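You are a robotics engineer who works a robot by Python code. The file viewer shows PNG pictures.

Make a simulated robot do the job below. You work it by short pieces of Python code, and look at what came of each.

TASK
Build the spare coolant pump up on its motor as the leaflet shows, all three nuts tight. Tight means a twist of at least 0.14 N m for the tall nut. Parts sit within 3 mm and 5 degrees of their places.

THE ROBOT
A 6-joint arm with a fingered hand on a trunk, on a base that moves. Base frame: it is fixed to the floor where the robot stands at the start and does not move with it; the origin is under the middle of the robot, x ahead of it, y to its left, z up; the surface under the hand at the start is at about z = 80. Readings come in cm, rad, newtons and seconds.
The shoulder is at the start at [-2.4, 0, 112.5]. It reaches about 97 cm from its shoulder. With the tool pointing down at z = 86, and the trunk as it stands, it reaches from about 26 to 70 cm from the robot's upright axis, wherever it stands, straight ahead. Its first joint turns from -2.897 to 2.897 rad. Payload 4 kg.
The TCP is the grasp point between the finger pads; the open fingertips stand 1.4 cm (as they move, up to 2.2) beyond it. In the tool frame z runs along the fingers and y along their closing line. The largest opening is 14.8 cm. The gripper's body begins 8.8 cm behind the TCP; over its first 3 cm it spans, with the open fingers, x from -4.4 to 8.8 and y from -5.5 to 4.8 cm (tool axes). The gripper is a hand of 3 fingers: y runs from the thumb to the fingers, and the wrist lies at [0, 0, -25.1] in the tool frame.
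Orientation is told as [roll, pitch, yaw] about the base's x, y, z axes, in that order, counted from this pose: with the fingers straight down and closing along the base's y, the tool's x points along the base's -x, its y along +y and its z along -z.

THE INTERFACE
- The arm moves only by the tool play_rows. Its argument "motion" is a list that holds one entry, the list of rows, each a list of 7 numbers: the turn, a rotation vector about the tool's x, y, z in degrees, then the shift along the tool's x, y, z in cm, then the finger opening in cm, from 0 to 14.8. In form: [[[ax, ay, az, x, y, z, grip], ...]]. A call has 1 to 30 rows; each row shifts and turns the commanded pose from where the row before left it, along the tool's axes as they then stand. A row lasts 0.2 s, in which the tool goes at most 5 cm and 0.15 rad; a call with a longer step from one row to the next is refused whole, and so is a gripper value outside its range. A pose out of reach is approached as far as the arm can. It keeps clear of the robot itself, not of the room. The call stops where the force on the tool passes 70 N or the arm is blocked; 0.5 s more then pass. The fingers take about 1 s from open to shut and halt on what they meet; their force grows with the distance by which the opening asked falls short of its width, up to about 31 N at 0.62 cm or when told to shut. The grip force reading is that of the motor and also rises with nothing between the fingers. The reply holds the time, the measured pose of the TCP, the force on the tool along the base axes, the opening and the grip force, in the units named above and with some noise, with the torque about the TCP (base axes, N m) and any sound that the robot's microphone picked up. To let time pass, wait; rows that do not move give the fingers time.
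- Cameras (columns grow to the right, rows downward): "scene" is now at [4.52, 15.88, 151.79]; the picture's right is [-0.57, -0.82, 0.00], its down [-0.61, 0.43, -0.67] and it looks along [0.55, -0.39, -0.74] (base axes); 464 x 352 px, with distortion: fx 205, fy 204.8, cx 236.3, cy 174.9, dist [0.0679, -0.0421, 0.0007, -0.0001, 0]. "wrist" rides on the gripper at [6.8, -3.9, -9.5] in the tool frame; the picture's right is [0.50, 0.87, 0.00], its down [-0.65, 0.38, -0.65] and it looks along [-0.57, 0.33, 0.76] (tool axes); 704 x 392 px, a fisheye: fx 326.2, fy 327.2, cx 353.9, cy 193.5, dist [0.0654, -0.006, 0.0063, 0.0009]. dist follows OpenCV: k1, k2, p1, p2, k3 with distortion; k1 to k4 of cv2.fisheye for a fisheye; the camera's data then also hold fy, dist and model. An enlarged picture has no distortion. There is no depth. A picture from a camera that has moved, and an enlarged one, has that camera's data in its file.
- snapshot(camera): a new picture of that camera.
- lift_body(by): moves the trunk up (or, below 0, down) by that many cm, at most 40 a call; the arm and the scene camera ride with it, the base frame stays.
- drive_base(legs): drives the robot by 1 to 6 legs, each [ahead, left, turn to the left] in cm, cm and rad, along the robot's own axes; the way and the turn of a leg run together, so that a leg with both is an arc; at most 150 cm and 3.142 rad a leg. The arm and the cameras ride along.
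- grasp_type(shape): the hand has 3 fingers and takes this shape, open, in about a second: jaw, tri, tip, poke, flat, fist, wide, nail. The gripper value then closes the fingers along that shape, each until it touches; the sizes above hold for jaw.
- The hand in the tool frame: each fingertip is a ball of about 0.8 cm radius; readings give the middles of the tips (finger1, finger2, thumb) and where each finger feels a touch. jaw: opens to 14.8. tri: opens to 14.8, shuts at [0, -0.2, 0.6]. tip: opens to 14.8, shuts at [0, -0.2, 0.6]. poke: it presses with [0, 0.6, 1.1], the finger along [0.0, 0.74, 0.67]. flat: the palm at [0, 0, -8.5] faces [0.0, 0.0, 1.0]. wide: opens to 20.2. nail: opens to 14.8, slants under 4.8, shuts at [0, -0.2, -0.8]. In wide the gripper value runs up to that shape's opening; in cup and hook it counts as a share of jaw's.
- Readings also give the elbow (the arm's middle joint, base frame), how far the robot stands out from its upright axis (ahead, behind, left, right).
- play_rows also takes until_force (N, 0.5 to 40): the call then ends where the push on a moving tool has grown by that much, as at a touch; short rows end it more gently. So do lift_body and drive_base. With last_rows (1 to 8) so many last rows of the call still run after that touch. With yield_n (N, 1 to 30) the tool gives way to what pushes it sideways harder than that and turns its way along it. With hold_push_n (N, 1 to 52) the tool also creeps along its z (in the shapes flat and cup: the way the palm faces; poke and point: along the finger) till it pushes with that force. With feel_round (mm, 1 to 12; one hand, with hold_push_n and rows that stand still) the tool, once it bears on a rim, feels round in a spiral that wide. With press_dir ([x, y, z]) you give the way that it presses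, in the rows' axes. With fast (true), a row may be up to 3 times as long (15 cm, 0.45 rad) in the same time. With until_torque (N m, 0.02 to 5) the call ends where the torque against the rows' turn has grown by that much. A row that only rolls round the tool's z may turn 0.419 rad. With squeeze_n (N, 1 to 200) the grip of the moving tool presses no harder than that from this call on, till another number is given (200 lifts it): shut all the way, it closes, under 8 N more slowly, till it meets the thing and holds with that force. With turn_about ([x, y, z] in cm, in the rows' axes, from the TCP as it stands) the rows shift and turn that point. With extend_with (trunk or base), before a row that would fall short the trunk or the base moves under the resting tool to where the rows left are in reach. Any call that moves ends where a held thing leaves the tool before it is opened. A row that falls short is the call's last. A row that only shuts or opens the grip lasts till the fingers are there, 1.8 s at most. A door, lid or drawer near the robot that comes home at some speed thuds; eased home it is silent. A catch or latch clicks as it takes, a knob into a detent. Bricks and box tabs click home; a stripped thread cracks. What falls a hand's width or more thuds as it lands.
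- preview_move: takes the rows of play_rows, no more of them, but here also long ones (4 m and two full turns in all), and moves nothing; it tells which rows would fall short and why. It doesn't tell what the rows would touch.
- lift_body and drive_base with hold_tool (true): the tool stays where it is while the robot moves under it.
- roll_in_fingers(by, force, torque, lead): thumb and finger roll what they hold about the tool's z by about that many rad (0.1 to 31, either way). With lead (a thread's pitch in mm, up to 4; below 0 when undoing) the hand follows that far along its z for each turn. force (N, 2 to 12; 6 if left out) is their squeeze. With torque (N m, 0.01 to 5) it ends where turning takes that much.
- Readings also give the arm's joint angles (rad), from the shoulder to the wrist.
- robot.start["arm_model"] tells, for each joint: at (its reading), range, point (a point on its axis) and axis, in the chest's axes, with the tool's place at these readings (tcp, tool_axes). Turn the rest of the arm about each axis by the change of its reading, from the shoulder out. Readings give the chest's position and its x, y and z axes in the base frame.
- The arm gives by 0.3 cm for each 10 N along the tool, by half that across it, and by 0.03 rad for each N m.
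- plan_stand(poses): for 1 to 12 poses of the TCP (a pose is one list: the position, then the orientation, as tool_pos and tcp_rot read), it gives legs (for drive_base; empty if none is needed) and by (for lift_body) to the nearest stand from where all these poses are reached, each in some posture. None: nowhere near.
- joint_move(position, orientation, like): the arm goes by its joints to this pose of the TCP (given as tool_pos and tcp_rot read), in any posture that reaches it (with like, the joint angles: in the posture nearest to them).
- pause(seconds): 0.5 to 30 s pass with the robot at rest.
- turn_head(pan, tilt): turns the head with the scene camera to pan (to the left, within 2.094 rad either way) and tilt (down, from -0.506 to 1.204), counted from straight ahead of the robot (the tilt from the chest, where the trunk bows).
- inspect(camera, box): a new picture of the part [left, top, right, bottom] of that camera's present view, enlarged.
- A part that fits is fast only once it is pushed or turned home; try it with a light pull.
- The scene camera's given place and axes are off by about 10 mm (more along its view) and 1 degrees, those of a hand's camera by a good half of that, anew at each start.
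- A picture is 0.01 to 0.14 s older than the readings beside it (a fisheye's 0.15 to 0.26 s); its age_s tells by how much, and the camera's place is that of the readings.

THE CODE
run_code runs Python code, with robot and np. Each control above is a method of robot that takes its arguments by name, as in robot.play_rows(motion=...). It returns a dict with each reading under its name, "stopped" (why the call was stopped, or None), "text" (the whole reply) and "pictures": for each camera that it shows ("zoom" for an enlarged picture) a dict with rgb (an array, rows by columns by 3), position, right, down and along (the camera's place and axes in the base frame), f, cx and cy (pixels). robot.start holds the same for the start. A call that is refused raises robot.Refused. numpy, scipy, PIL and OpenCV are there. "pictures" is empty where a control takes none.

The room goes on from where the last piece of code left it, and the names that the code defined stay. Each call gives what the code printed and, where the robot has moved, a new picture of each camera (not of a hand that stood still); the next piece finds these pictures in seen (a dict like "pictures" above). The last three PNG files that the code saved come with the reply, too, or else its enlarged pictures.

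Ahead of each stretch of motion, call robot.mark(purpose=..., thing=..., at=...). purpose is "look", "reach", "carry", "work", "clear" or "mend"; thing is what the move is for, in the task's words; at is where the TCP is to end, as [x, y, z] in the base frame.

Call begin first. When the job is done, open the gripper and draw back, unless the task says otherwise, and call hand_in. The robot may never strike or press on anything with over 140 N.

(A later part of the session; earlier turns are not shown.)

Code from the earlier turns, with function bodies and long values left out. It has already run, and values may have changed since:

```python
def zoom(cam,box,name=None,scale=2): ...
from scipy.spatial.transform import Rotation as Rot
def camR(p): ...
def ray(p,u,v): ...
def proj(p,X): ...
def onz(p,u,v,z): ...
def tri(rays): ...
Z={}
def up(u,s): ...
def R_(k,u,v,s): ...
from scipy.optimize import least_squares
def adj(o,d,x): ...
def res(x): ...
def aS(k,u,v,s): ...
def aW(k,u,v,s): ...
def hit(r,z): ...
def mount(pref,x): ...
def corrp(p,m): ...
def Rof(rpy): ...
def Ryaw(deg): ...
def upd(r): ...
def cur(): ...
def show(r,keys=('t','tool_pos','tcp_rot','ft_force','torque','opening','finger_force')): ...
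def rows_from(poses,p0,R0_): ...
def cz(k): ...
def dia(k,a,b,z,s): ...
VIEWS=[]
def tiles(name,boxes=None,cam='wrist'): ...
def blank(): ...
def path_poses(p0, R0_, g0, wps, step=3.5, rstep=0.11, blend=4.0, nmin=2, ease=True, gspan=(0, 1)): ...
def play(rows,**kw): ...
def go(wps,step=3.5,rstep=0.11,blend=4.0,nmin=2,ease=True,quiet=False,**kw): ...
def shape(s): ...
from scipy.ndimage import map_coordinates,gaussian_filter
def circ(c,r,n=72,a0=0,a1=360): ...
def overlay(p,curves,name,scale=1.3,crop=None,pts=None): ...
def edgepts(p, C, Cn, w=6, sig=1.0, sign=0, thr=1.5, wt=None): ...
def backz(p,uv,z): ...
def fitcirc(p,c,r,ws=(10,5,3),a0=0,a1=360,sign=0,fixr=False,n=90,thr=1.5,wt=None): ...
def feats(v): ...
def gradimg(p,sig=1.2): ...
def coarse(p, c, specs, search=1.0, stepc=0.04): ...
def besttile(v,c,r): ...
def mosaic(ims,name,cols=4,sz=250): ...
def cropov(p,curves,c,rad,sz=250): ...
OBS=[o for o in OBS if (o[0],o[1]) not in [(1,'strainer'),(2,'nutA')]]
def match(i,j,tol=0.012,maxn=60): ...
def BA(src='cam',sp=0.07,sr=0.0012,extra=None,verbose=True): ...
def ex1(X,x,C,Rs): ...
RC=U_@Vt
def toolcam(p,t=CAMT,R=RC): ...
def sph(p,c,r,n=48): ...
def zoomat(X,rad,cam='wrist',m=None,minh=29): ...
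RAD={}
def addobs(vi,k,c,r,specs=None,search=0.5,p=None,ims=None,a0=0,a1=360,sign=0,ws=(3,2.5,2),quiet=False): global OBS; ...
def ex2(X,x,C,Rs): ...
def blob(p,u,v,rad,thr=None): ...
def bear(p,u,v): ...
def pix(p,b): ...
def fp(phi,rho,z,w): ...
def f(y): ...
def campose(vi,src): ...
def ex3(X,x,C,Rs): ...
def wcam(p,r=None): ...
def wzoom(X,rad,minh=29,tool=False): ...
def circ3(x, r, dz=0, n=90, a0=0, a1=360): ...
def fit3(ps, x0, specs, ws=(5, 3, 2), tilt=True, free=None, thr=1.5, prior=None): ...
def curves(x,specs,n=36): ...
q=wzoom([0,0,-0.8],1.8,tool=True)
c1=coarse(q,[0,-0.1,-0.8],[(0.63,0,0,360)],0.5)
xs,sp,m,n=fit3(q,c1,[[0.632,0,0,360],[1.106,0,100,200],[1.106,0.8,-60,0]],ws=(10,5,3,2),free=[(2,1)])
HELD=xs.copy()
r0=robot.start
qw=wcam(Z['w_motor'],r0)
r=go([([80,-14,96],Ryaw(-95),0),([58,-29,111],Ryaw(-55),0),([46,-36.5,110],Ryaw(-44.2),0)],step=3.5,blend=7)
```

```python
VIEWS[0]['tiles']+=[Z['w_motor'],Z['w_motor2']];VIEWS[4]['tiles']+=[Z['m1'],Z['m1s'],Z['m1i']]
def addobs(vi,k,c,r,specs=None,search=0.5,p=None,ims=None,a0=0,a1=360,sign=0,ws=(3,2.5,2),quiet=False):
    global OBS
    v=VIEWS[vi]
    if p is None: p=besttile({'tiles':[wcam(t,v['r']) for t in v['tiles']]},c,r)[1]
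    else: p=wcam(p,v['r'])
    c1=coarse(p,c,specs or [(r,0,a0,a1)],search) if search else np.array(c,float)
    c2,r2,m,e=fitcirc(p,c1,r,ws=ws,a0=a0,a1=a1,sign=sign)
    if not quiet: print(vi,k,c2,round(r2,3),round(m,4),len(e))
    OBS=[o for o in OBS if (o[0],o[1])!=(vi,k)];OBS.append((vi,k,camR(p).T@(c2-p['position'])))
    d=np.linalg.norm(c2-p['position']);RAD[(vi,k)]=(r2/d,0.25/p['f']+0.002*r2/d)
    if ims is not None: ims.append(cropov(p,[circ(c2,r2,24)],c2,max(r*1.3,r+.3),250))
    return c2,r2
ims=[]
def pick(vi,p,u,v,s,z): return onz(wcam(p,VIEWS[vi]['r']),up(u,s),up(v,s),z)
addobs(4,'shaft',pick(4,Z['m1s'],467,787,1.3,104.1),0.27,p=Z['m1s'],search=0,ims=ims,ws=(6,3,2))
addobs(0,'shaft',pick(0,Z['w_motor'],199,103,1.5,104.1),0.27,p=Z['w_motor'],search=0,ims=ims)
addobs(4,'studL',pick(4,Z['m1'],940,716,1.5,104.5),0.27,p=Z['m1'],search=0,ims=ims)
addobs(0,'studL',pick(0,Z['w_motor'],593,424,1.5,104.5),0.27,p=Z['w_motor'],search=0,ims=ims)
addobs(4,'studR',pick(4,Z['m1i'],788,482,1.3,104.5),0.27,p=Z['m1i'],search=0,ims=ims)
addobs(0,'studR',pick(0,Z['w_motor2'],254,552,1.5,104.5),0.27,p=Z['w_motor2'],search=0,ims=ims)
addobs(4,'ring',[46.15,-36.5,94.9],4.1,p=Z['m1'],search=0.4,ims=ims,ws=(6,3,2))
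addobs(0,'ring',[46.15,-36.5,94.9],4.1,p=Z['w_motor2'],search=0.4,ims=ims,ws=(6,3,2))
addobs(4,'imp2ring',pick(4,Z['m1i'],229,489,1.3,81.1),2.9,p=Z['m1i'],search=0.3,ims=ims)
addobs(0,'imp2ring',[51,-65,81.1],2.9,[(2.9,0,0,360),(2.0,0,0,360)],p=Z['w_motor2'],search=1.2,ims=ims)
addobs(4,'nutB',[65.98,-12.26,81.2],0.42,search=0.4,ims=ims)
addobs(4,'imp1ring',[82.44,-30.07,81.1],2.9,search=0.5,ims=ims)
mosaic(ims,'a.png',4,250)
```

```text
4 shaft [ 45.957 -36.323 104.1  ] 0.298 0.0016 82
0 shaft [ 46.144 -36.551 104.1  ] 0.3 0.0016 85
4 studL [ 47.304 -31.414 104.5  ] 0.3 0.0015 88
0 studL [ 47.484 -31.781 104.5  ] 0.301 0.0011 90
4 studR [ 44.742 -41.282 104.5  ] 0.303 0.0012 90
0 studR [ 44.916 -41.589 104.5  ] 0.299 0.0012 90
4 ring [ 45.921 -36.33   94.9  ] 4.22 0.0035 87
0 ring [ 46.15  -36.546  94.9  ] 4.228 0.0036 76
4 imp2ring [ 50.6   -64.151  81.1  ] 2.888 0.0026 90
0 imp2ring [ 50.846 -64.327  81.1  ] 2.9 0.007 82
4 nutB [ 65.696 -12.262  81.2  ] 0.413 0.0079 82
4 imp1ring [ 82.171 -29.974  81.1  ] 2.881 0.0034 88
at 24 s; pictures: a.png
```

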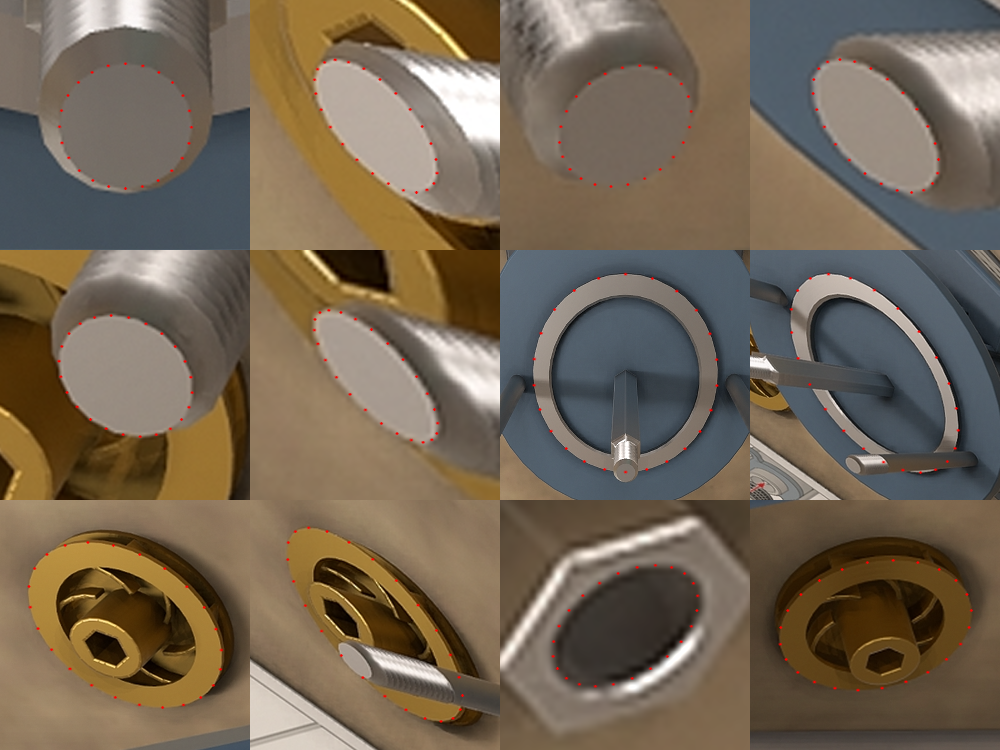

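```python
T0=np.array([5.9,-3.42,-8.4])
def campose(vi,src):
    v=VIEWS[vi];q=v['full'];Rc=camR(q);U,_,Vt=np.linalg.svd(Rc);Rc=U@Vt
    p=np.array(v['r']['tool_pos']);R=Rof(v['r']['tcp_rot'])
    if src=='cam': return np.array(q['position'],float)+Rc@[0,0,1.39],Rc
    if src=='tool': return p+R@T0,Rc
    if src=='toolR': return p+R@T0,R@RC
    if src=='mix':
        Rm=Rot.from_matrix([Rc,R@RC]).mean().as_matrix();return (p+R@T0+np.array(q['position'],float)+Rc@[0,0,1.39])/2,Rm
def ex4(X,x,C,Rs):
    t=T0+RC@x[:3]
    r=ex2(X,x,C,Rs)+[(np.hypot(*t[:2])-6.78)/0.12,(t[:2]@[0.5,0.866]+0.02)/0.03,(X['seal'][2]-80.8)/0.03]
    r+=list((X['shaft'][:2]-X['ring'][:2])/0.01)+[(X['studL'][2]-X['studR'][2])/0.01,(X['imp1ring'][2]-X['imp2ring'][2])/0.02]+list(((X['studL'][:2]+X['studR'][:2])/2-X['ring'][:2])/0.02)
    return r
for s_ in ('cam','toolR','tool','mix'): 
    x,X,cm=BA(s_,extra=ex4,sp=0.08);print(T0+RC@x[:3])
```

```text
cam cost 57.8 mount [-0.007 -0.003  0.202] [-0.27   0.153  0.606] sd [0.028 0.068 0.083] [0.068 0.08  0.11 ]
[[-0.039  0.066  0.07  -0.03   0.03  -0.009]
 [ 0.051  0.015 -0.065  0.024 -0.017 -0.092]
 [-0.05  -0.011 -0.021  0.017  0.016 -0.032]
 [ 0.023 -0.     0.049 -0.015  0.026  0.112]
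 [ 0.014 -0.069 -0.04   0.014 -0.043  0.011]]
{'bowl2': array([ 68.635, -26.967,  80.365]), 'imp1hub': array([ 82.659, -30.075,  82.246]), 'imp1ring': array([ 82.657, -30.074,  80.86 ]), 'imp2ring': array([ 50.838, -64.278,  80.859]), 'nutA': array([84.705,  3.348, 80.916]), 'nutB': array([ 66.176, -12.217,  80.901]), 'ring': array([ 46.118, -36.334,  94.974]), 'seal': array([ 83.634, -12.361,  80.801]), 'shaft': array([ 46.121, -36.328, 104.13 ]), 'studL': array([ 47.388, -31.507, 104.67 ]), 'studR': array([ 44.851, -41.159, 104.671]), 'tall': array([ 59.13 , -41.032,  81.115])}
[ 5.784 -3.361 -8.246]
toolR cost 59.9 mount [-0.01   0.053 -0.093] [-0.268  0.225  0.602] sd [0.028 0.071 0.087] [0.064 0.08  0.11 ]
[[-0.064  0.022  0.004 -0.007  0.062 -0.006]
 [-0.029  0.005 -0.126  0.015  0.079 -0.159]
 [ 0.088 -0.082  0.149 -0.025 -0.047  0.042]
 [-0.015  0.088 -0.013 -0.062  0.019  0.194]
 [ 0.021 -0.032 -0.011 -0.004 -0.032 -0.081]]
{'bowl2': array([ 68.47 , -26.921,  80.603]), 'imp1hub': array([ 82.497, -30.044,  82.486]), 'imp1ring': array([ 82.497, -30.041,  81.099]), 'imp2ring': array([ 50.617, -64.197,  81.098]), 'nutA': array([84.653,  3.425, 81.159]), 'nutB': array([ 66.015, -12.165,  81.162]), 'ring': array([ 45.928, -36.332,  95.152]), 'seal': array([ 83.74 , -12.333,  80.799]), 'shaft': array([ 45.927, -36.335, 104.33 ]), 'studL': array([ 47.201, -31.505, 104.876]), 'studR': array([ 44.647, -41.172, 104.876]), 'tall': array([ 58.938, -40.985,  81.343])}
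[ 5.913 -3.439 -8.505]
tool cost 62.9 mount [-0.011  0.048 -0.111] [-0.349  0.202  0.652] sd [0.028 0.072 0.088] [0.065 0.08  0.11 ]
[[-0.063  0.015  0.008 -0.038  0.04  -0.068]
 [ 0.011 -0.003 -0.095  0.042  0.008 -0.163]
 [ 0.041 -0.085  0.123 -0.031 -0.029  0.052]
 [-0.005  0.076 -0.032 -0.061  0.014  0.195]
 [ 0.017 -0.003  0.     0.047  0.019 -0.027]]
{'bowl2': array([ 68.441, -26.927,  80.632]), 'imp1hub': array([ 82.464, -30.054,  82.508]), 'imp1ring': array([ 82.464, -30.049,  81.122]), 'imp2ring': array([ 50.584, -64.193,  81.121]), 'nutA': array([84.664,  3.417, 81.153]), 'nutB': array([ 66.005, -12.156,  81.16 ]), 'ring': array([ 45.894, -36.309,  95.216]), 'seal': array([ 83.733, -12.349,  80.799]), 'shaft': array([ 45.892, -36.31 , 104.382]), 'studL': array([ 47.165, -31.49 , 104.926]), 'studR': array([ 44.614, -41.136, 104.927]), 'tall': array([ 58.91 , -40.987,  81.365])}
[ 5.926 -3.447 -8.515]
mix cost 57.0 mount [-0.006 -0.039  0.139] [-0.219  0.177  0.593] sd [0.028 0.068 0.083] [0.068 0.08  0.11 ]
[[-0.05   0.051  0.036 -0.014  0.038  0.016]
 [ 0.027  0.017 -0.082  0.01   0.02  -0.091]
 [-0.024 -0.037  0.033  0.018  0.001 -0.039]
 [ 0.027  0.029  0.024 -0.011  0.025  0.117]
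 [ 0.019 -0.06  -0.016 -0.013 -0.063 -0.013]]
{'bowl2': array([ 68.548, -26.953,  80.355]), 'imp1hub': array([ 82.584, -30.062,  82.236]), 'imp1ring': array([ 82.582, -30.061,  80.848]), 'imp2ring': array([ 50.743, -64.289,  80.848]), 'nutA': array([84.617,  3.377, 80.92 ]), 'nutB': array([ 66.081, -12.199,  80.907]), 'ring': array([ 46.028, -36.349,  94.943]), 'seal': array([ 83.553, -12.333,  80.801]), 'shaft': array([ 46.032, -36.345, 104.118]), 'studL': array([ 47.302, -31.514, 104.659]), 'studR': array([ 44.76 , -41.186, 104.66 ]), 'tall': array([ 59.037, -41.029,  81.106])}
[ 5.844 -3.394 -8.27 ]
at 24 s; pictures: none, as the robot has not moved
```

```python
TC=np.array([5.86,-3.40,-8.36]);RM=RC@Rot.from_rotvec(np.radians([-0.25,0.18,0.6])).as_matrix()
def mpts(x,s,n=90,dr=0):
    # x: pos(3), rotvec tilt(2), yaw ; s: dict c,r,a0,a1
    Rr=Rot.from_rotvec([x[3],x[4],0]).as_matrix()@Rot.from_rotvec([0,0,x[5]]).as_matrix()
    return circ(s['c'],s['r']+dr,n,s.get('a0',0),s.get('a1',360))@Rr.T+x[:3]
def fitmodel(ps,x0,model,ws=(6,3,2),fixed=(),free=(),thr=1.5,tiltsd=1.0):
    if isinstance(ps,dict): ps=[ps]
    x=np.array(x0,float);x00=x.copy();model=[dict(m,c=list(m['c'])) for m in model]
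    def setf(md,y):
        for k,(i,j) in enumerate(free):
            if j=='r': md[i]['r']=y[6+k]
            else: md[i]['c'][j]=y[6+k]
    for w in ws:
        E=[]
        for p in ps:
            for i,s in enumerate(model):
                n=s.get('n',60)
                e=edgepts(p,mpts(x,s,n),mpts(x,s,n,.05),w,thr=thr,sign=s.get('sign',0))
                if len(e): E.append((p,i,np.array([ray(p,*u)[1] for u in e])))
        def f(y):
            md=[dict(m,c=list(m['c'])) for m in model];setf(md,y)
            Rr=Rot.from_rotvec([y[3],y[4],0]).as_matrix()@Rot.from_rotvec([0,0,y[5]]).as_matrix();out=[]
            for p,i,D in E:
                o=Rr.T@(p['position']-y[:3])-md[i]['c'];d=D@Rr;t=-o[2]/d[:,2];Q=o[:2]+d[:,:2]*t[:,None]
                out.append((np.linalg.norm(Q,axis=1)-md[i]['r'])*min(p['f'],1800)/np.median(t))
            out.append((y[3:5]-x00[3:5])/tiltsd);out.append([(y[5]-x00[5])*1]);out.append([(y[k]-x00[k])*1e4 for k in fixed])
            return np.concatenate(out)
        y0=np.r_[x,[model[i]['r'] if j=='r' else model[i]['c'][j] for i,j in free]]
        s_=least_squares(f,y0,loss='cauchy',f_scale=0.6,x_scale='jac');x=s_.x[:6];setf(model,s_.x)
    return x,model,round(float(np.median(abs(s_.fun))),2),[len(e[2]) for e in E]
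def mcurves(x,model,n=30): return [mpts(x,s,n) for s in model]
MOT=[dict(c=[0,0,0],r=0.299),dict(c=[5,0,0.54],r=0.3),dict(c=[-5,0,0.54],r=0.3),dict(c=[0,0,-9.17],r=4.21,n=120)]
MX=np.array([46.0,-36.34,104.15,0,0,np.radians(75.27)])
ps=[wcam(Z[k]) for k in('m1','m1s','m1i')]
c,_,_,_=fitcirc(ps[1],pick(4,Z['m1s'],467,787,1.3,104.15),0.3,ws=(6,3));x0=MX.copy();x0[:3]=c
xm,md,m,n=fitmodel(ps[0],x0,MOT,free=[(3,'r'),(3,2),(0,'r')],ws=(8,5,3,2));print(xm,np.degrees(xm[3:]),md,m,n)
xm,md,m,n=fitmodel(ps,xm,MOT,free=[(3,'r')]);print(xm,np.degrees(xm[3:]),md,m,n)
overlay(ps[0],mcurves(xm,md),'a.png',1.4)
q=wzoom([0,0,-0.8],1.8,tool=True)
xs,sp,m,n=fit3(q,HELD,[[0.632,0,0,360],[1.106,0,100,200],[1.106,0.8,-60,0]],ws=(10,5,3,2));print(xs,np.degrees(xs[3:]),m,n)
HELD=xs;p,R=cur();print('seal bottom',p+R@(xs[:3]+[0,0,0.8]))
```

```text
[ 45.959 -36.32  104.189   0.001   0.002   1.314] [ 0.066  0.103 75.306] [{'c': [0, 0, 0], 'r': np.float64(0.2996029485134303)}, {'c': [5, 0, 0.54], 'r': 0.3}, {'c': [-5, 0, 0.54], 'r': 0.3}, {'c': [0, 0, np.float64(-9.142378336413715)], 'r': np.float64(4.189811264465489), 'n': 120}] 0.15 [56, 57, 59, 115]
[ 45.957 -36.317 104.194   0.001   0.001   1.314] [ 0.046  0.043 75.296] [{'c': [0, 0, 0], 'r': 0.299}, {'c': [5, 0, 0.54], 'r': 0.3}, {'c': [-5, 0, 0.54], 'r': 0.3}, {'c': [0, 0, -9.17], 'r': np.float64(4.194635783108475), 'n': 120}] 0.19 [55, 57, 60, 115, 51, 26, 60]
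[-0.053 -0.053 -0.943  0.006 -0.   ] [ 0.357 -0.   ] 0.1932192879489596 228
seal bottom [ 46.141 -36.395 110.253]
at 24 s; pictures: a.png
```

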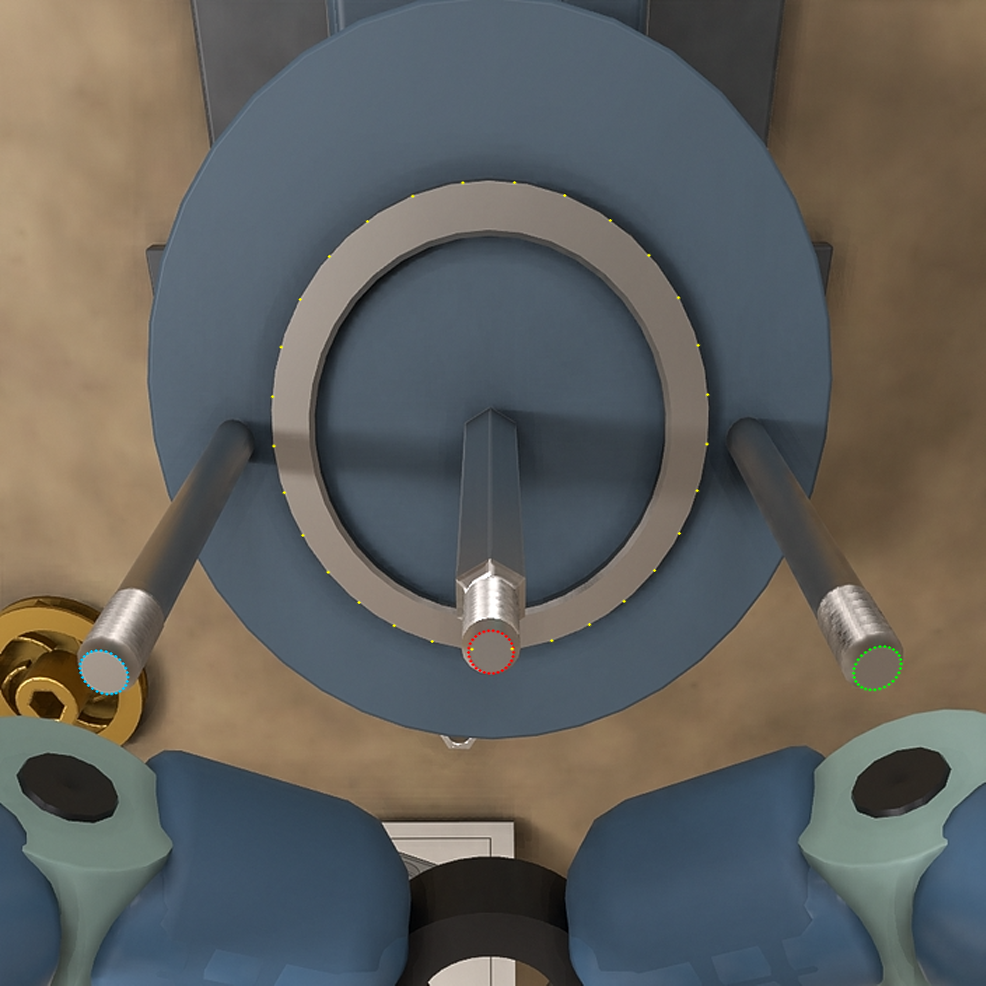

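```python
MOT[3]['r']=4.195;MX=xm.copy();q=ps[1]
ex=np.array([np.cos(MX[5]),np.sin(MX[5]),0]);ey=np.array([-ex[1],ex[0],0]) # ey points to the robot
def loc(Xw): d=Xw-MX[:3];return np.array([d@ex,d@ey,d[2]])
for nm,pts_,zs in [('base',[(467,55),(388,103),(543,103)],(94.4,94.6,94.8)),('shoulder',[(464,510),(362,573),(571,573),(366,686),(568,686)],(102.4,102.6,102.8)),('thread start',[(466,564)],(102.6,102.8,103))]:
    for z in zs: print(nm,z,[loc(onz(q,up(u,1.3),up(v,1.3),z))[:2] for u,v in pts_])
for z in (94.5,94.7): print(fitcirc(ps[0],[*MX[:2],z],6.55,a0=-130,a1=100)[:3])
print(fitcirc(ps[0],[*MX[:2],MX[2]-9.17],3.5,a0=90,a1=240,ws=(4,3,2),sign=1)[:3])
print(fitcirc(ps[1],[*MX[:2],MX[2]-0.1],0.4,ws=(6,3,2))[:3])
blank()
```

```text
base 94.4 [array([0.03 , 0.513]), array([-0.488,  0.226]), array([0.525, 0.222])]
base 94.6 [array([0.03 , 0.563]), array([-0.484,  0.279]), array([0.521, 0.275])]
base 94.8 [array([0.03 , 0.614]), array([-0.48 ,  0.332]), array([0.517, 0.328])]
shoulder 102.4 [array([0.001, 0.564]), array([-0.488,  0.266]), array([0.509, 0.261]), array([-0.483, -0.291]), array([ 0.501, -0.297])]
shoulder 102.6 [array([0.001, 0.639]), array([-0.481,  0.345]), array([0.503, 0.34 ]), array([-0.477, -0.206]), array([ 0.495, -0.211])]
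shoulder 102.8 [array([0.001, 0.714]), array([-0.475,  0.424]), array([0.497, 0.419]), array([-0.471, -0.12 ]), array([ 0.489, -0.125])]
thread start 102.6 [array([0.008, 0.385])]
thread start 102.8 [array([0.009, 0.464])]
thread start 103 [array([0.009, 0.542])]
(array([ 45.98 , -36.318,  94.5  ]), np.float64(6.621689464595365), 0.00569378213110916)
(array([ 45.926, -36.304,  94.7  ]), np.float64(6.566447235619953), 0.005652276881045637)
(array([ 45.951, -36.311,  95.024]), np.float64(3.4931965577094695), 0.0026950244865597828)
(array([ 45.929, -36.306, 104.094]), np.float64(0.39287344568411414), 0.0017218506168008019)
at 24 s; pictures: z.png
```

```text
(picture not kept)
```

```python
def mR(x): return Rot.from_rotvec([x[3],x[4],0]).as_matrix()@Rot.from_rotvec([0,0,x[5]]).as_matrix()
def seemotor(model=None,name=None,box=None,x0=None,search=0.4,tiltsd=0.002):
    model=model or MOT;x0=(MX if x0 is None else x0).copy()
    f=wcam(dict(VIEWS[0]['full']))
    if box is None:
        uv=proj(f,np.vstack([mpts(x0,s,12,0.5) for s in model]));lo=uv.min(0)-6;hi=uv.max(0)+6
        box=[int(max(0,lo[0])),int(max(0,lo[1])),int(min(704,hi[0])),int(min(392,hi[1]))]
    q=wcam(robot.inspect(camera='wrist',box=box)['pictures']['zoom'])
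    # coarse slide
    gx,gy=gradimg(q,1.5);best=(-1,None)
    pts_=[mpts(x0,s,24) for s in model];N=[]
    for C in pts_:
        uv=proj(q,C);t=np.gradient(uv,axis=0);n=np.stack([t[:,1],-t[:,0]],1);N.append(n/np.linalg.norm(n,axis=1)[:,None])
    A=np.vstack(pts_);N=np.vstack(N);ds=np.arange(-search,search+.001,0.04)
    for dz in np.arange(-0.3,0.31,0.1):
      for dx in ds:
        for dy in ds:
            uv=np.round(proj(q,A+[dx,dy,dz])).astype(int).clip(0,703)
            sc=np.sqrt(np.minimum(np.linalg.norm(gx[uv[:,1],uv[:,0]]*N[:,:1]+gy[uv[:,1],uv[:,0]]*N[:,1:],axis=1),15)).sum()
            if sc>best[0]: best=(sc,[dx,dy,dz])
    x0[:3]+=best[1]
    xm,md,m,n=fitmodel(q,x0,model,ws=(4,3,2),tiltsd=tiltsd)
    if name: overlay(q,mcurves(xm,md),name,1.3)
    print('motor',xm[:3],np.degrees(xm[3:]),m,n)
    return xm,q
def seeseal():
    q=wzoom([0,0,-0.8],1.8,tool=True)
    xs,sp,m,n=fit3(q,HELD,[[0.632,0,0,360],[1.106,0,100,200],[1.106,0.8,-60,0]],ws=(8,4,2));print('seal',xs[:3],np.degrees(xs[3:]),m,n);return xs
def shiftby(d,R=None,g=None,**kw):
    p,Rc=cur();return go([(p+np.array(d),Rc if R is None else R,g)],**kw)
p,R=cur();b=p+R@(HELD[:3]+[0,0,0.8]);d=np.r_[MX[:2]-b[:2],MX[2]+0.9-b[2]];print(d)
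robot.mark(purpose='carry',thing='seal ring',at=list(p+d))
r=shiftby(d,Ryaw(-44.7),step=2)
HELD=seeseal();xm,q=seemotor(name='a.png');p,R=cur();b=p+R@(HELD[:3]+[0,0,0.8]);print('offset',xm[:3]-b)
```

```text
[-0.183  0.078 -5.159]
t=25.0; tool_pos=[45.97, -36.38, 104.99]; tcp_rot=[-0.004, 0.001, -0.777]; ft_force=[-0.1, -0.3, 0.7]; torque=[0.0, 0.04, -0.02]; opening=1.93; finger_force=4.5 | stopped: None
seal [-0.052 -0.054 -0.943] [0.367 0.005] 0.18249179413645517 232
motor [ 46.059 -36.366 104.035] [-0.19   0.073 73.919] 0.08 [9, 14, 116]
offset [ 0.089  0.088 -1.099]
at 25 s; pictures: scene, wrist, a.png
```

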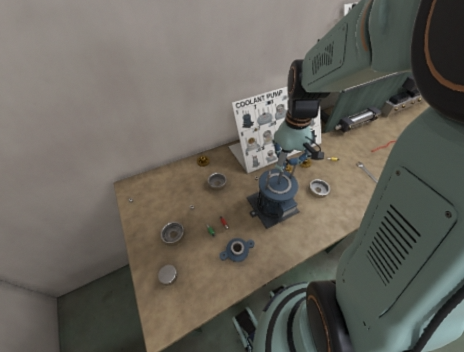

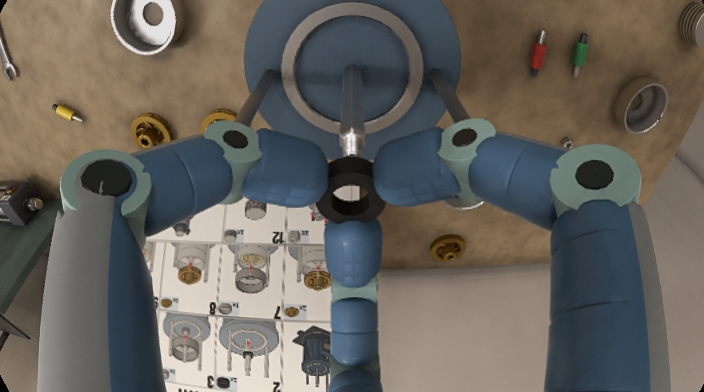

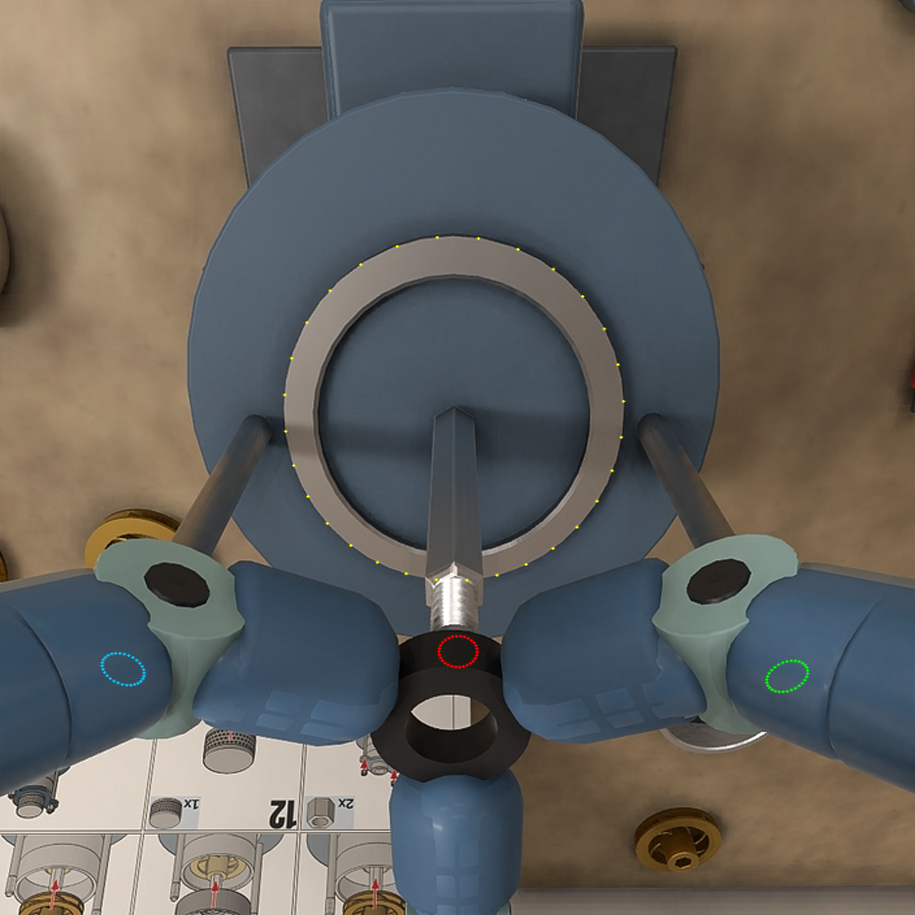

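```python
def seg(a,b,n=12,m=0.12): t=np.linspace(m,1-m,n)[:,None];return np.array(a,float)*(1-t)+np.array(b,float)*t
def hexc(R_,z,k,ph=0): a=np.radians(ph+60*k);return np.array([R_*np.cos(a),R_*np.sin(a),z])
def xf(x,C): return C@mR(x).T+x[:3]
def rapid(ps,x0,fn,ws=(6,3,2),sd=None,thr=1.5,par0=(),fs=0.6,ret=False):
    # fn(par)-> list of (points, sign) ; sign: +1 brighter to the left of the way (image), 0 any
    if isinstance(ps,dict): ps=[ps]
    y=np.r_[np.array(x0,float),par0];y0=y.copy();sd=np.r_[sd if sd is not None else [5,5,5,.3,.3,.5],np.ones(len(y))*5][:len(y)]
    imgs=[gaussian_filter(p['rgb'].astype(float),(1,1,0)) for p in ps]
    for w in ws:
        E=[];cv=fn(y[6:])
        for p,img in zip(ps,imgs):
            H,W=img.shape[:2];s=np.arange(-w,w+.01,.25)
            for i,C in enumerate(cv):
                sg=0
                if isinstance(C,tuple): C,sg=C
                uv=proj(p,xf(y,C));t=np.gradient(uv,axis=0);n=np.stack([t[:,1],-t[:,0]],1);n/=np.linalg.norm(n,axis=1)[:,None]
                Q=uv[:,None,:]+s[None,:,None]*n[:,None,:]
                ok=(Q[...,0].min(1)>1)&(Q[...,1].min(1)>1)&(Q[...,0].max(1)<W-2)&(Q[...,1].max(1)<H-2)
                pr=np.stack([map_coordinates(img[...,k],[Q[...,1],Q[...,0]],order=1) for k in range(3)],2);d=np.gradient(pr,.25,axis=1)
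                g=np.linalg.norm(d,axis=2) if sg==0 else sg*d.sum(2)/1.7
                g=gaussian_filter(g,(0,2));j=g.argmax(1);ar=np.arange(len(j));ok&=(g[ar,j]>thr)&(j>0)&(j<len(s)-1);j=j.clip(1,len(s)-2)
                den=g[ar,j-1]-2*g[ar,j]+g[ar,j+1];o=np.where(den<0,0.5*(g[ar,j-1]-g[ar,j+1])/np.where(den<0,den,1),0)
                e=uv+(s[j]+o*.25)[:,None]*n
                if ok.any(): E.append((p,i,ok,e[ok],n[ok]))
        def f(y):
            cv=[c[0] if isinstance(c,tuple) else c for c in fn(y[6:])]
            r=np.concatenate([((proj(p,xf(y,cv[i][ok]))-e)*n).sum(1)*min(1,1800/p['f']) for p,i,ok,e,n in E])
            r=np.sign(r)*np.sqrt(np.log1p((r/fs)**2))
            return np.r_[r,(y-y0)/sd]
        s_=least_squares(f,y,x_scale='jac');y=s_.x
    nE=len(s_.fun)-len(y);inl=float(np.mean(abs(s_.fun[:nE])<1.0))
    try: se=np.sqrt(np.diag(np.linalg.inv(s_.jac.T@s_.jac)))
    except Exception: se=np.zeros(len(y))
    return y,dict(n=nE,inl=round(inl,2),se=se)
def rcurves(y,fn): return [xf(y,c[0] if isinstance(c,tuple) else c) for c in fn(y[6:])]
HR=0.5/np.cos(np.pi/6)
def mot_low(par):  # model frame: x to the left stud, y to the robot
    zs=par[0] if len(par) else -1.75
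    return [circ([0,0,-9.17],4.195,90,-60,240),circ([0,0,-9.17],3.495,50,10,170),seg(hexc(HR,zs,0,30),hexc(HR,zs,1,30)),seg(hexc(HR,zs,1,30),hexc(HR,zs,2,30)),seg(hexc(HR,zs,0,30),hexc(HR,-9.5,0,30),30),seg(hexc(HR,zs,2,30),hexc(HR,-9.5,2,30),30)]
q=wcam(robot.inspect(camera='wrist',box=[275,0,430,160])['pictures']['zoom'])
x0=xm.copy();x0[3:]=MX[3:];x0[:2]=[46.05,-36.39]
y,info=rapid(q,x0,mot_low,par0=[-1.75],sd=[5,5,5,.004,.004,.003]);print(y,np.degrees(y[3:6]),info)
overlay(q,rcurves(y,mot_low),'a.png',1.4)
print('offset',y[:3]-b)
```

```text
[ 46.044 -36.421 104.034   0.002  -0.001   1.313  -1.801] [ 0.138 -0.067 75.245] {'n': 223, 'inl': 1.0, 'se': array([0.013, 0.004, 0.006, 0.   , 0.002, 0.003, 0.023])}
offset [ 0.074  0.034 -1.099]
at 25 s; pictures: a.png
```

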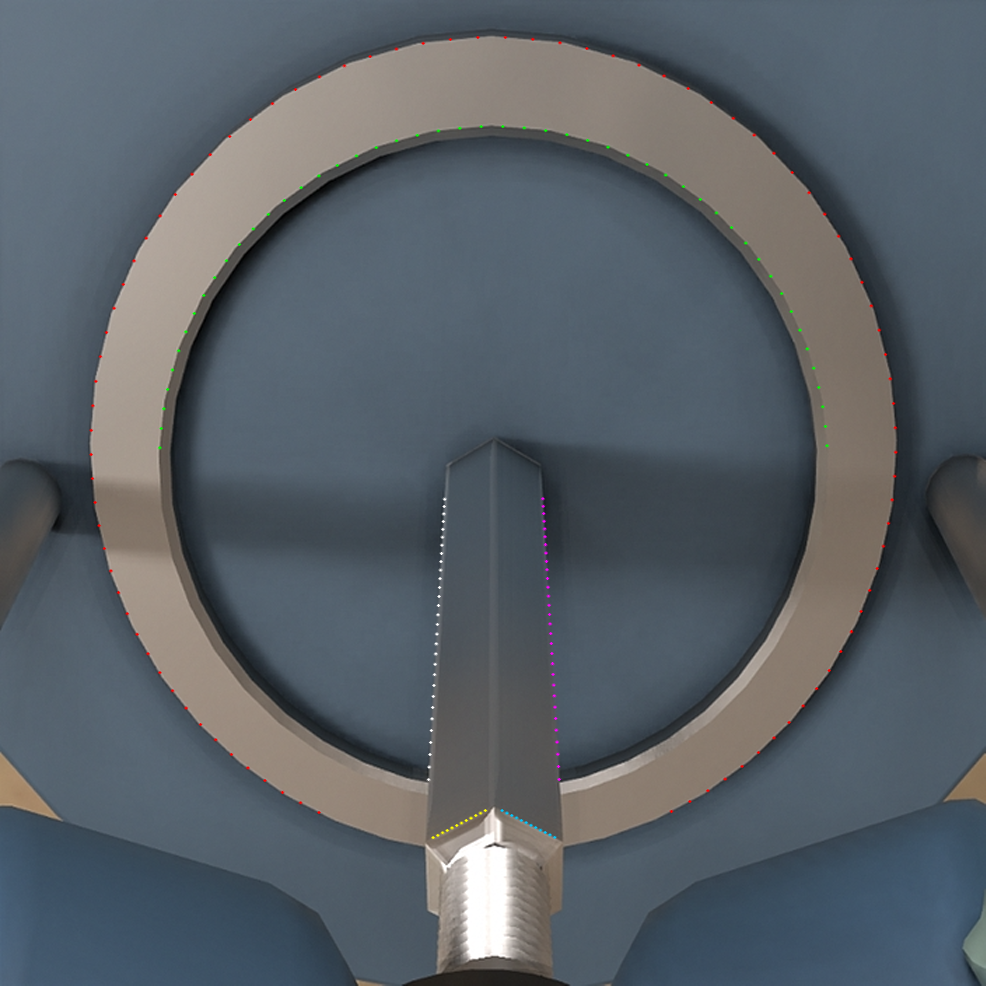

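```python
def vrows(dzs,g,dxy=(0,0),dyaw=0,nfix=1):
    # rows that go along the world's vertical; dxy and dyaw are spread over the first nfix rows
    p,R=cur();poses=[];z=0
    for i,dz in enumerate(dzs):
        z+=dz;k=min(1,(i+1)/nfix)
        poses.append((p+np.array([dxy[0]*k,dxy[1]*k,z]),Rot.from_euler('z',dyaw*k,degrees=True).as_matrix()@R,g))
    return rows_from(poses,p,R)
robot.mark(purpose='carry',thing='seal ring',at=[46.04,-36.35,96.4])
r=play(vrows([-0.4]*6+[-0.15]*5+[-0.5]*11,0,(0.074,0.034),nfix=2),until_force=3);print(r['text'])
```

```text
t: 29.4
tool_pos: [46.05, -36.3, 98.52]
tcp_rot: [-0.004, -0.001, -0.777]
ft_force: [1.0, 0.8, 1.0]
torque: [0.02, -0.01, 0.01]
opening: 1.93
finger_force: 5.4
shape: nail
fingertips: [[1.4, 0.77, -0.89], [-1.54, 0.68, -0.91], [-0.05, -1.85, -0.86]]
touch: [[0.92, 0.45, -0.91], [-0.96, 0.54, -0.9], [0.02, -1.24, -0.95]]
joint angles: [0.421, 0.148, 0.0, 2.173, 0.075, 0.7, -1.513]
elbow: [27.07, -19.51, 147.56]
joints allow a turn about the tool's z of: [4.538, -1.396]
trunk travel left (down, up): [-27.5, 4.2]
robot x, y, heading: [17.35, -13.31, -0.249]
stands out: [40.2, 27.8, 35.7, 26.0]
chest position: [12.15, -12.02, 112.88]
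chest axes: [[0.9613, -0.2416, -0.1324], [0.2438, 0.9698, -0.0001], [0.1284, -0.0322, 0.9912]]
head pan, tilt: [-0.497, 0.901]
stopped in row 19: the force on the tool changed by as much as was asked; the commanded pose now lies on the row's line, as far along as the tool got
at 29 s; pictures: scene, wrist
```

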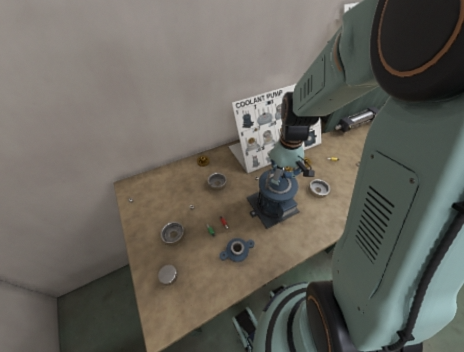

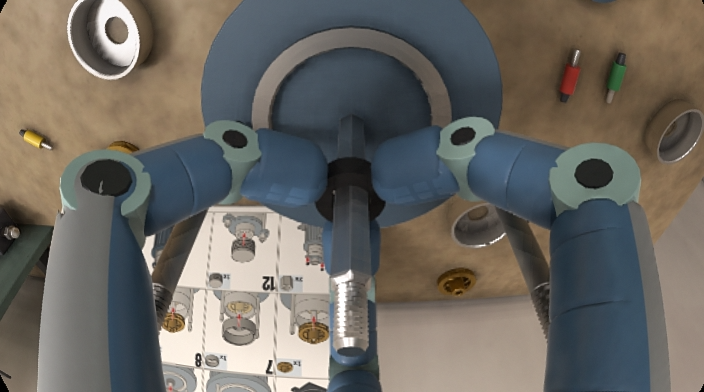

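```python
q=wcam(robot.inspect(camera='wrist',box=[240,15,465,240])['pictures']['zoom'])
def mot_ring(par): return [circ([0,0,-9.17],4.195,90,-5,185),circ([0,0,-9.17],3.495,50,10,170),seg(hexc(HR,-9.57,0,30),hexc(HR,-9.57,1,30)),seg(hexc(HR,-9.57,1,30),hexc(HR,-9.57,2,30)),seg(hexc(HR,-3,0,30),hexc(HR,-9.5,0,30),30),seg(hexc(HR,-3,2,30),hexc(HR,-9.5,2,30),30)]
y,info=rapid(q,y[:6],mot_ring,sd=[5,5,5,.004,.004,.003],ws=(10,6,3,2));print(y,np.degrees(y[3:6]),info)
overlay(q,rcurves(y,mot_ring),'a.png',1.4)
p,R=cur();b=p+R@(HELD[:3]+[0,0,0.4]);ax=xf(y,np.array([[0,0,b[2]-y[2]]]))[0];print(ax-b)
```

```text
[ 46.083 -36.386 104.192   0.002  -0.002   1.314] [ 0.128 -0.107 75.291] {'n': 189, 'inl': 0.95, 'se': array([0.017, 0.006, 0.006, 0.001, 0.002, 0.003])}
[ 0.042 -0.002  0.   ]
at 29 s; pictures: a.png
```

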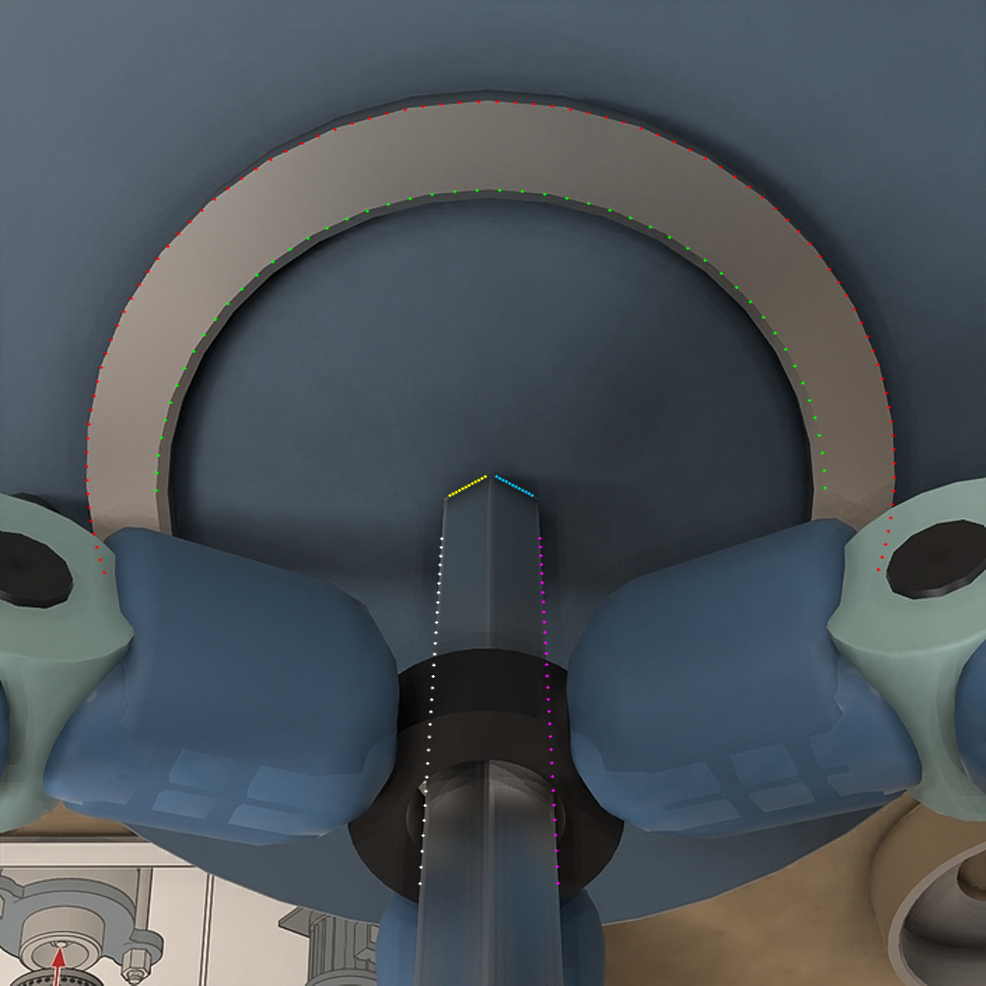

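```python
r=play(vrows([-0.3]*7,0,(0.04,0)),until_force=5);show(r)
if not r['stopped']:
    robot.mark(purpose='clear',thing='seal ring',at=[46.05,-36.35,96.4])
    r=play([[0,0,0,0,0,0,3.4]]);print(r['text'])
```

```text
t=31.2; tool_pos=[46.1, -36.22, 96.37]; tcp_rot=[-0.004, 0.001, -0.777]; ft_force=[-0.4, -0.6, 0.6]; torque=[0.01, -0.02, -0.03]; opening=1.95; finger_force=4.5 | stopped: None
t: 32.4
tool_pos: [46.11, -36.22, 96.4]
tcp_rot: [-0.004, -0.001, -0.777]
ft_force: [-0.9, -0.8, 0.3]
mean force: [0.01, -0.18, -0.07]
torque: [0.03, 0.01, 0.0]
opening: 3.35
finger_force: 0.0
shape: nail
fingertips: [[2.23, 1.31, -0.72], [-2.09, 1.21, -0.8], [-0.01, -2.57, -0.76]]
joint angles: [0.415, 0.192, 0.0, 2.189, 0.082, 0.641, -1.517]
elbow: [28.67, -20.62, 146.81]
joints allow a turn about the tool's z of: [4.538, -1.396]
trunk travel left (down, up): [-27.5, 4.2]
robot x, y, heading: [17.35, -13.31, -0.249]
stands out: [40.9, 27.8, 35.7, 26.0]
chest position: [12.13, -12.02, 112.88]
chest axes: [[0.9613, -0.2416, -0.1322], [0.2437, 0.9698, 0.0], [0.1282, -0.0322, 0.9912]]
head pan, tilt: [-0.497, 0.901]
at 32 s; pictures: scene, wrist
```

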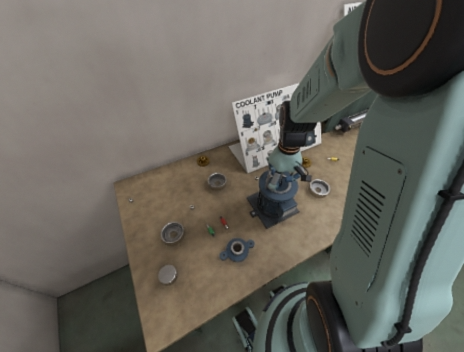

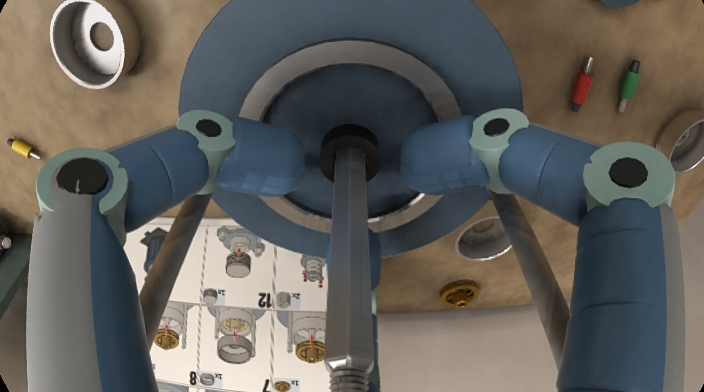

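```python
q=wcam(robot.inspect(camera='wrist',box=[235,25,470,235])['pictures']['zoom'])
def mot_ring2(par): return [circ([0,0,-9.17],4.195,90,25,155),circ([0,0,-9.17],3.495,50,25,155),circ([0,0,-9.17],4.195,20,-65,-45),circ([0,0,-9.17],4.195,20,225,245),seg(hexc(HR,-5,0,30),hexc(HR,-8.5,0,30),30),seg(hexc(HR,-5,2,30),hexc(HR,-8.5,2,30),30)]
y,info=rapid(q,y[:6],mot_ring2,sd=[5,5,5,.004,.004,.003],ws=(12,6,3,2));print(y,np.degrees(y[3:6]),info)
xs,sp,m,n=fit3(q,[*y[:2],y[2]-8.77],[[1.106,0,-60,-45],[1.106,0,20,70],[1.106,0,-110,-60],[1.106,-0.8,120,210]],ws=(8,4,2),tilt=False);print(xs,m,n,'below tip',xs[2]-y[2])
overlay(q,rcurves(y,mot_ring2)+curves(xs,sp),'a.png',1.4)
Z['b3']=wcam(zoom('wrist',[40,0,150,100],'b.png',1.2))
```

```text
[ 46.057 -36.319 104.194   0.002  -0.001   1.314] [ 0.121 -0.035 75.305] {'n': 235, 'inl': 0.97, 'se': array([0.007, 0.004, 0.004, 0.001, 0.001, 0.003])}
[ 46.055 -36.322  95.361   0.     -0.   ] 0.07338327049303724 343 below tip -8.83219316418598
at 32 s; pictures: a.png, b.png
```

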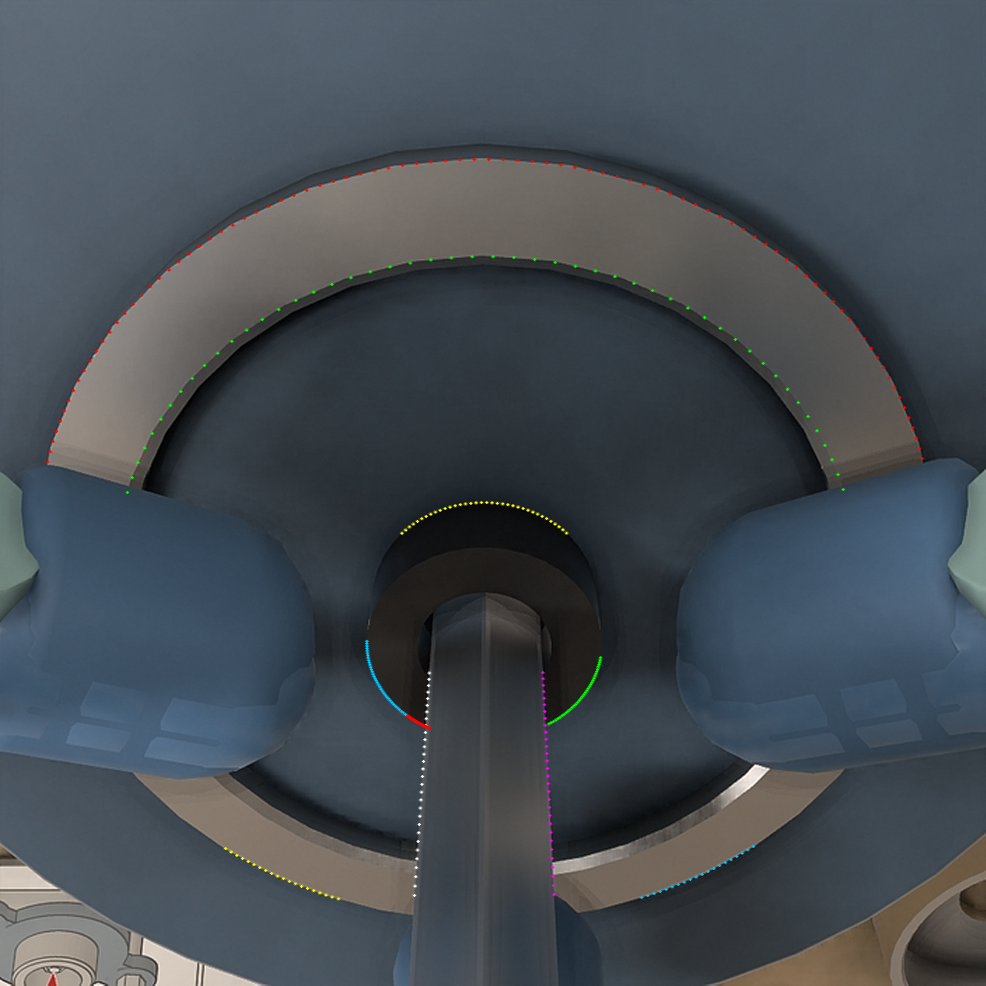

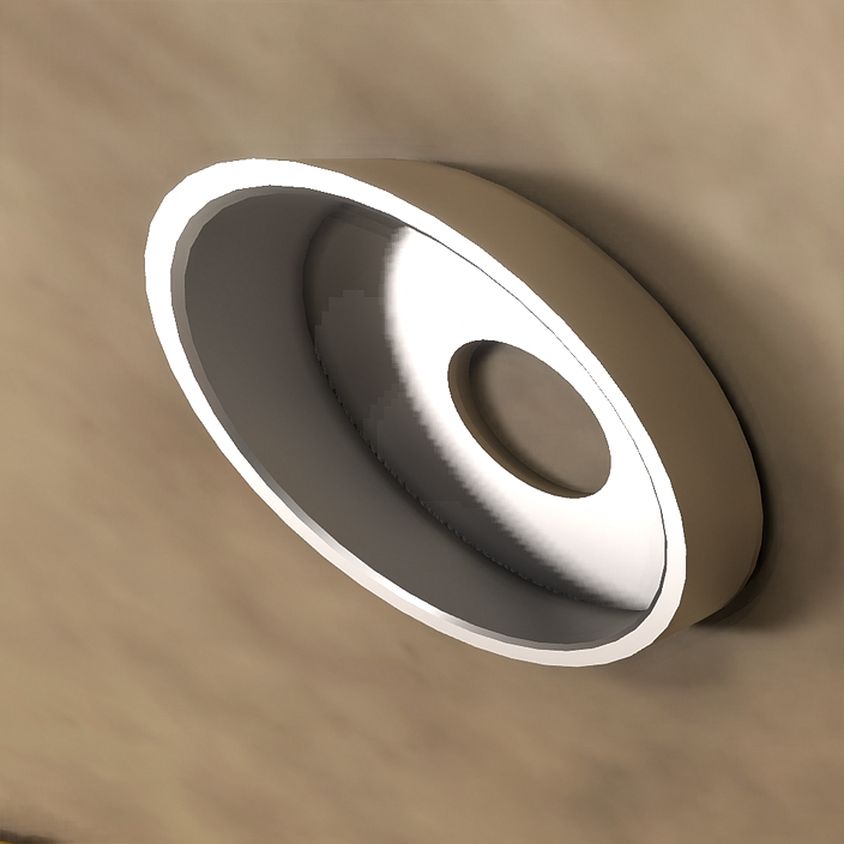

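```python
q=Z['b3']
ch=onz(q,up(529,1.2),up(418,1.2),80.4);print(ch)
c,r_,m,e=fitcirc(q,ch,1.3,ws=(12,6,3));print(c,r_,m)
for zr in (82.6,82.8,83.0,83.2):
    c0=np.r_[c[:2],zr];c0=coarse(q,c0,[(3.8,0,0,360),(3.5,0,0,360)],0.5);c2,r2,m,e=fitcirc(q,c0,3.8,ws=(5,3,2),sign=-1);c3,r3,m3,e=fitcirc(q,c2,3.5,ws=(5,3,2),sign=1);print(c2,r2,m,c3,r3,m3)
az=np.degrees(np.arctan2(*(q['position']-c)[[1,0]]));print(az)
def bowlm(par): return [circ([0,0,0],par[0],90),circ([0,0,0],3.5,90),circ([0,0,par[1]],1.3,60),circ([0,0,par[2]],par[0],40,az-60,az+60),circ([0,0,par[3]],1.3,30,az+130,az+230),circ([0,0,par[4]],3.4,30,az+130,az+230)]
x0=np.r_[c[:2],83.0,0,0,0];x0[:3]=coarse(q,x0[:3],[(3.8,0,0,360),(3.5,0,0,360)],0.5)
y2,info=rapid(q,x0,bowlm,par0=[3.8,-2.6,-2.6,-3.0,-2.6],sd=[5,5,5,.003,.003,.003],ws=(10,6,3,2));print(y2,info)
overlay(q,rcurves(y2,bowlm),'a.png',1.4)
```

```text
[ 37.952 -55.612  80.4  ]
[ 38.018 -55.634  80.4  ] 1.2965452289707255 0.001628383957418711
[ 38.014 -55.643  82.6  ] 3.803992198895985 0.0030173873412402408 [ 38.016 -55.636  82.6  ] 3.5027098393530607 0.0030696964281360373
[ 38.028 -55.452  82.8  ] 3.769674731189782 0.0029897864135746133 [ 38.03  -55.446  82.8  ] 3.471107826848825 0.0030448373941909246
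[ 38.042 -55.261  83.   ] 3.7353571269398484 0.0029606367382635224 [ 38.044 -55.255  83.   ] 3.4395063623387374 0.0030192942950280077
[ 38.056 -55.071  83.2  ] 3.701037827630286 0.002896622596941345 [ 38.058 -55.065  83.2  ] 3.4079065895628187 0.0030205581741671317
85.81156673853822
[ 38.015 -55.634  82.61    0.001  -0.001  -0.      3.804  -2.72   -2.401  -2.982  -2.334] {'n': 254, 'inl': 0.96, 'se': array([0.002, 0.01 , 0.011, 0.001, 0.001, 0.003, 0.002, 0.006, 0.006, 0.01 , 0.009])}
at 32 s; pictures: a.png
```

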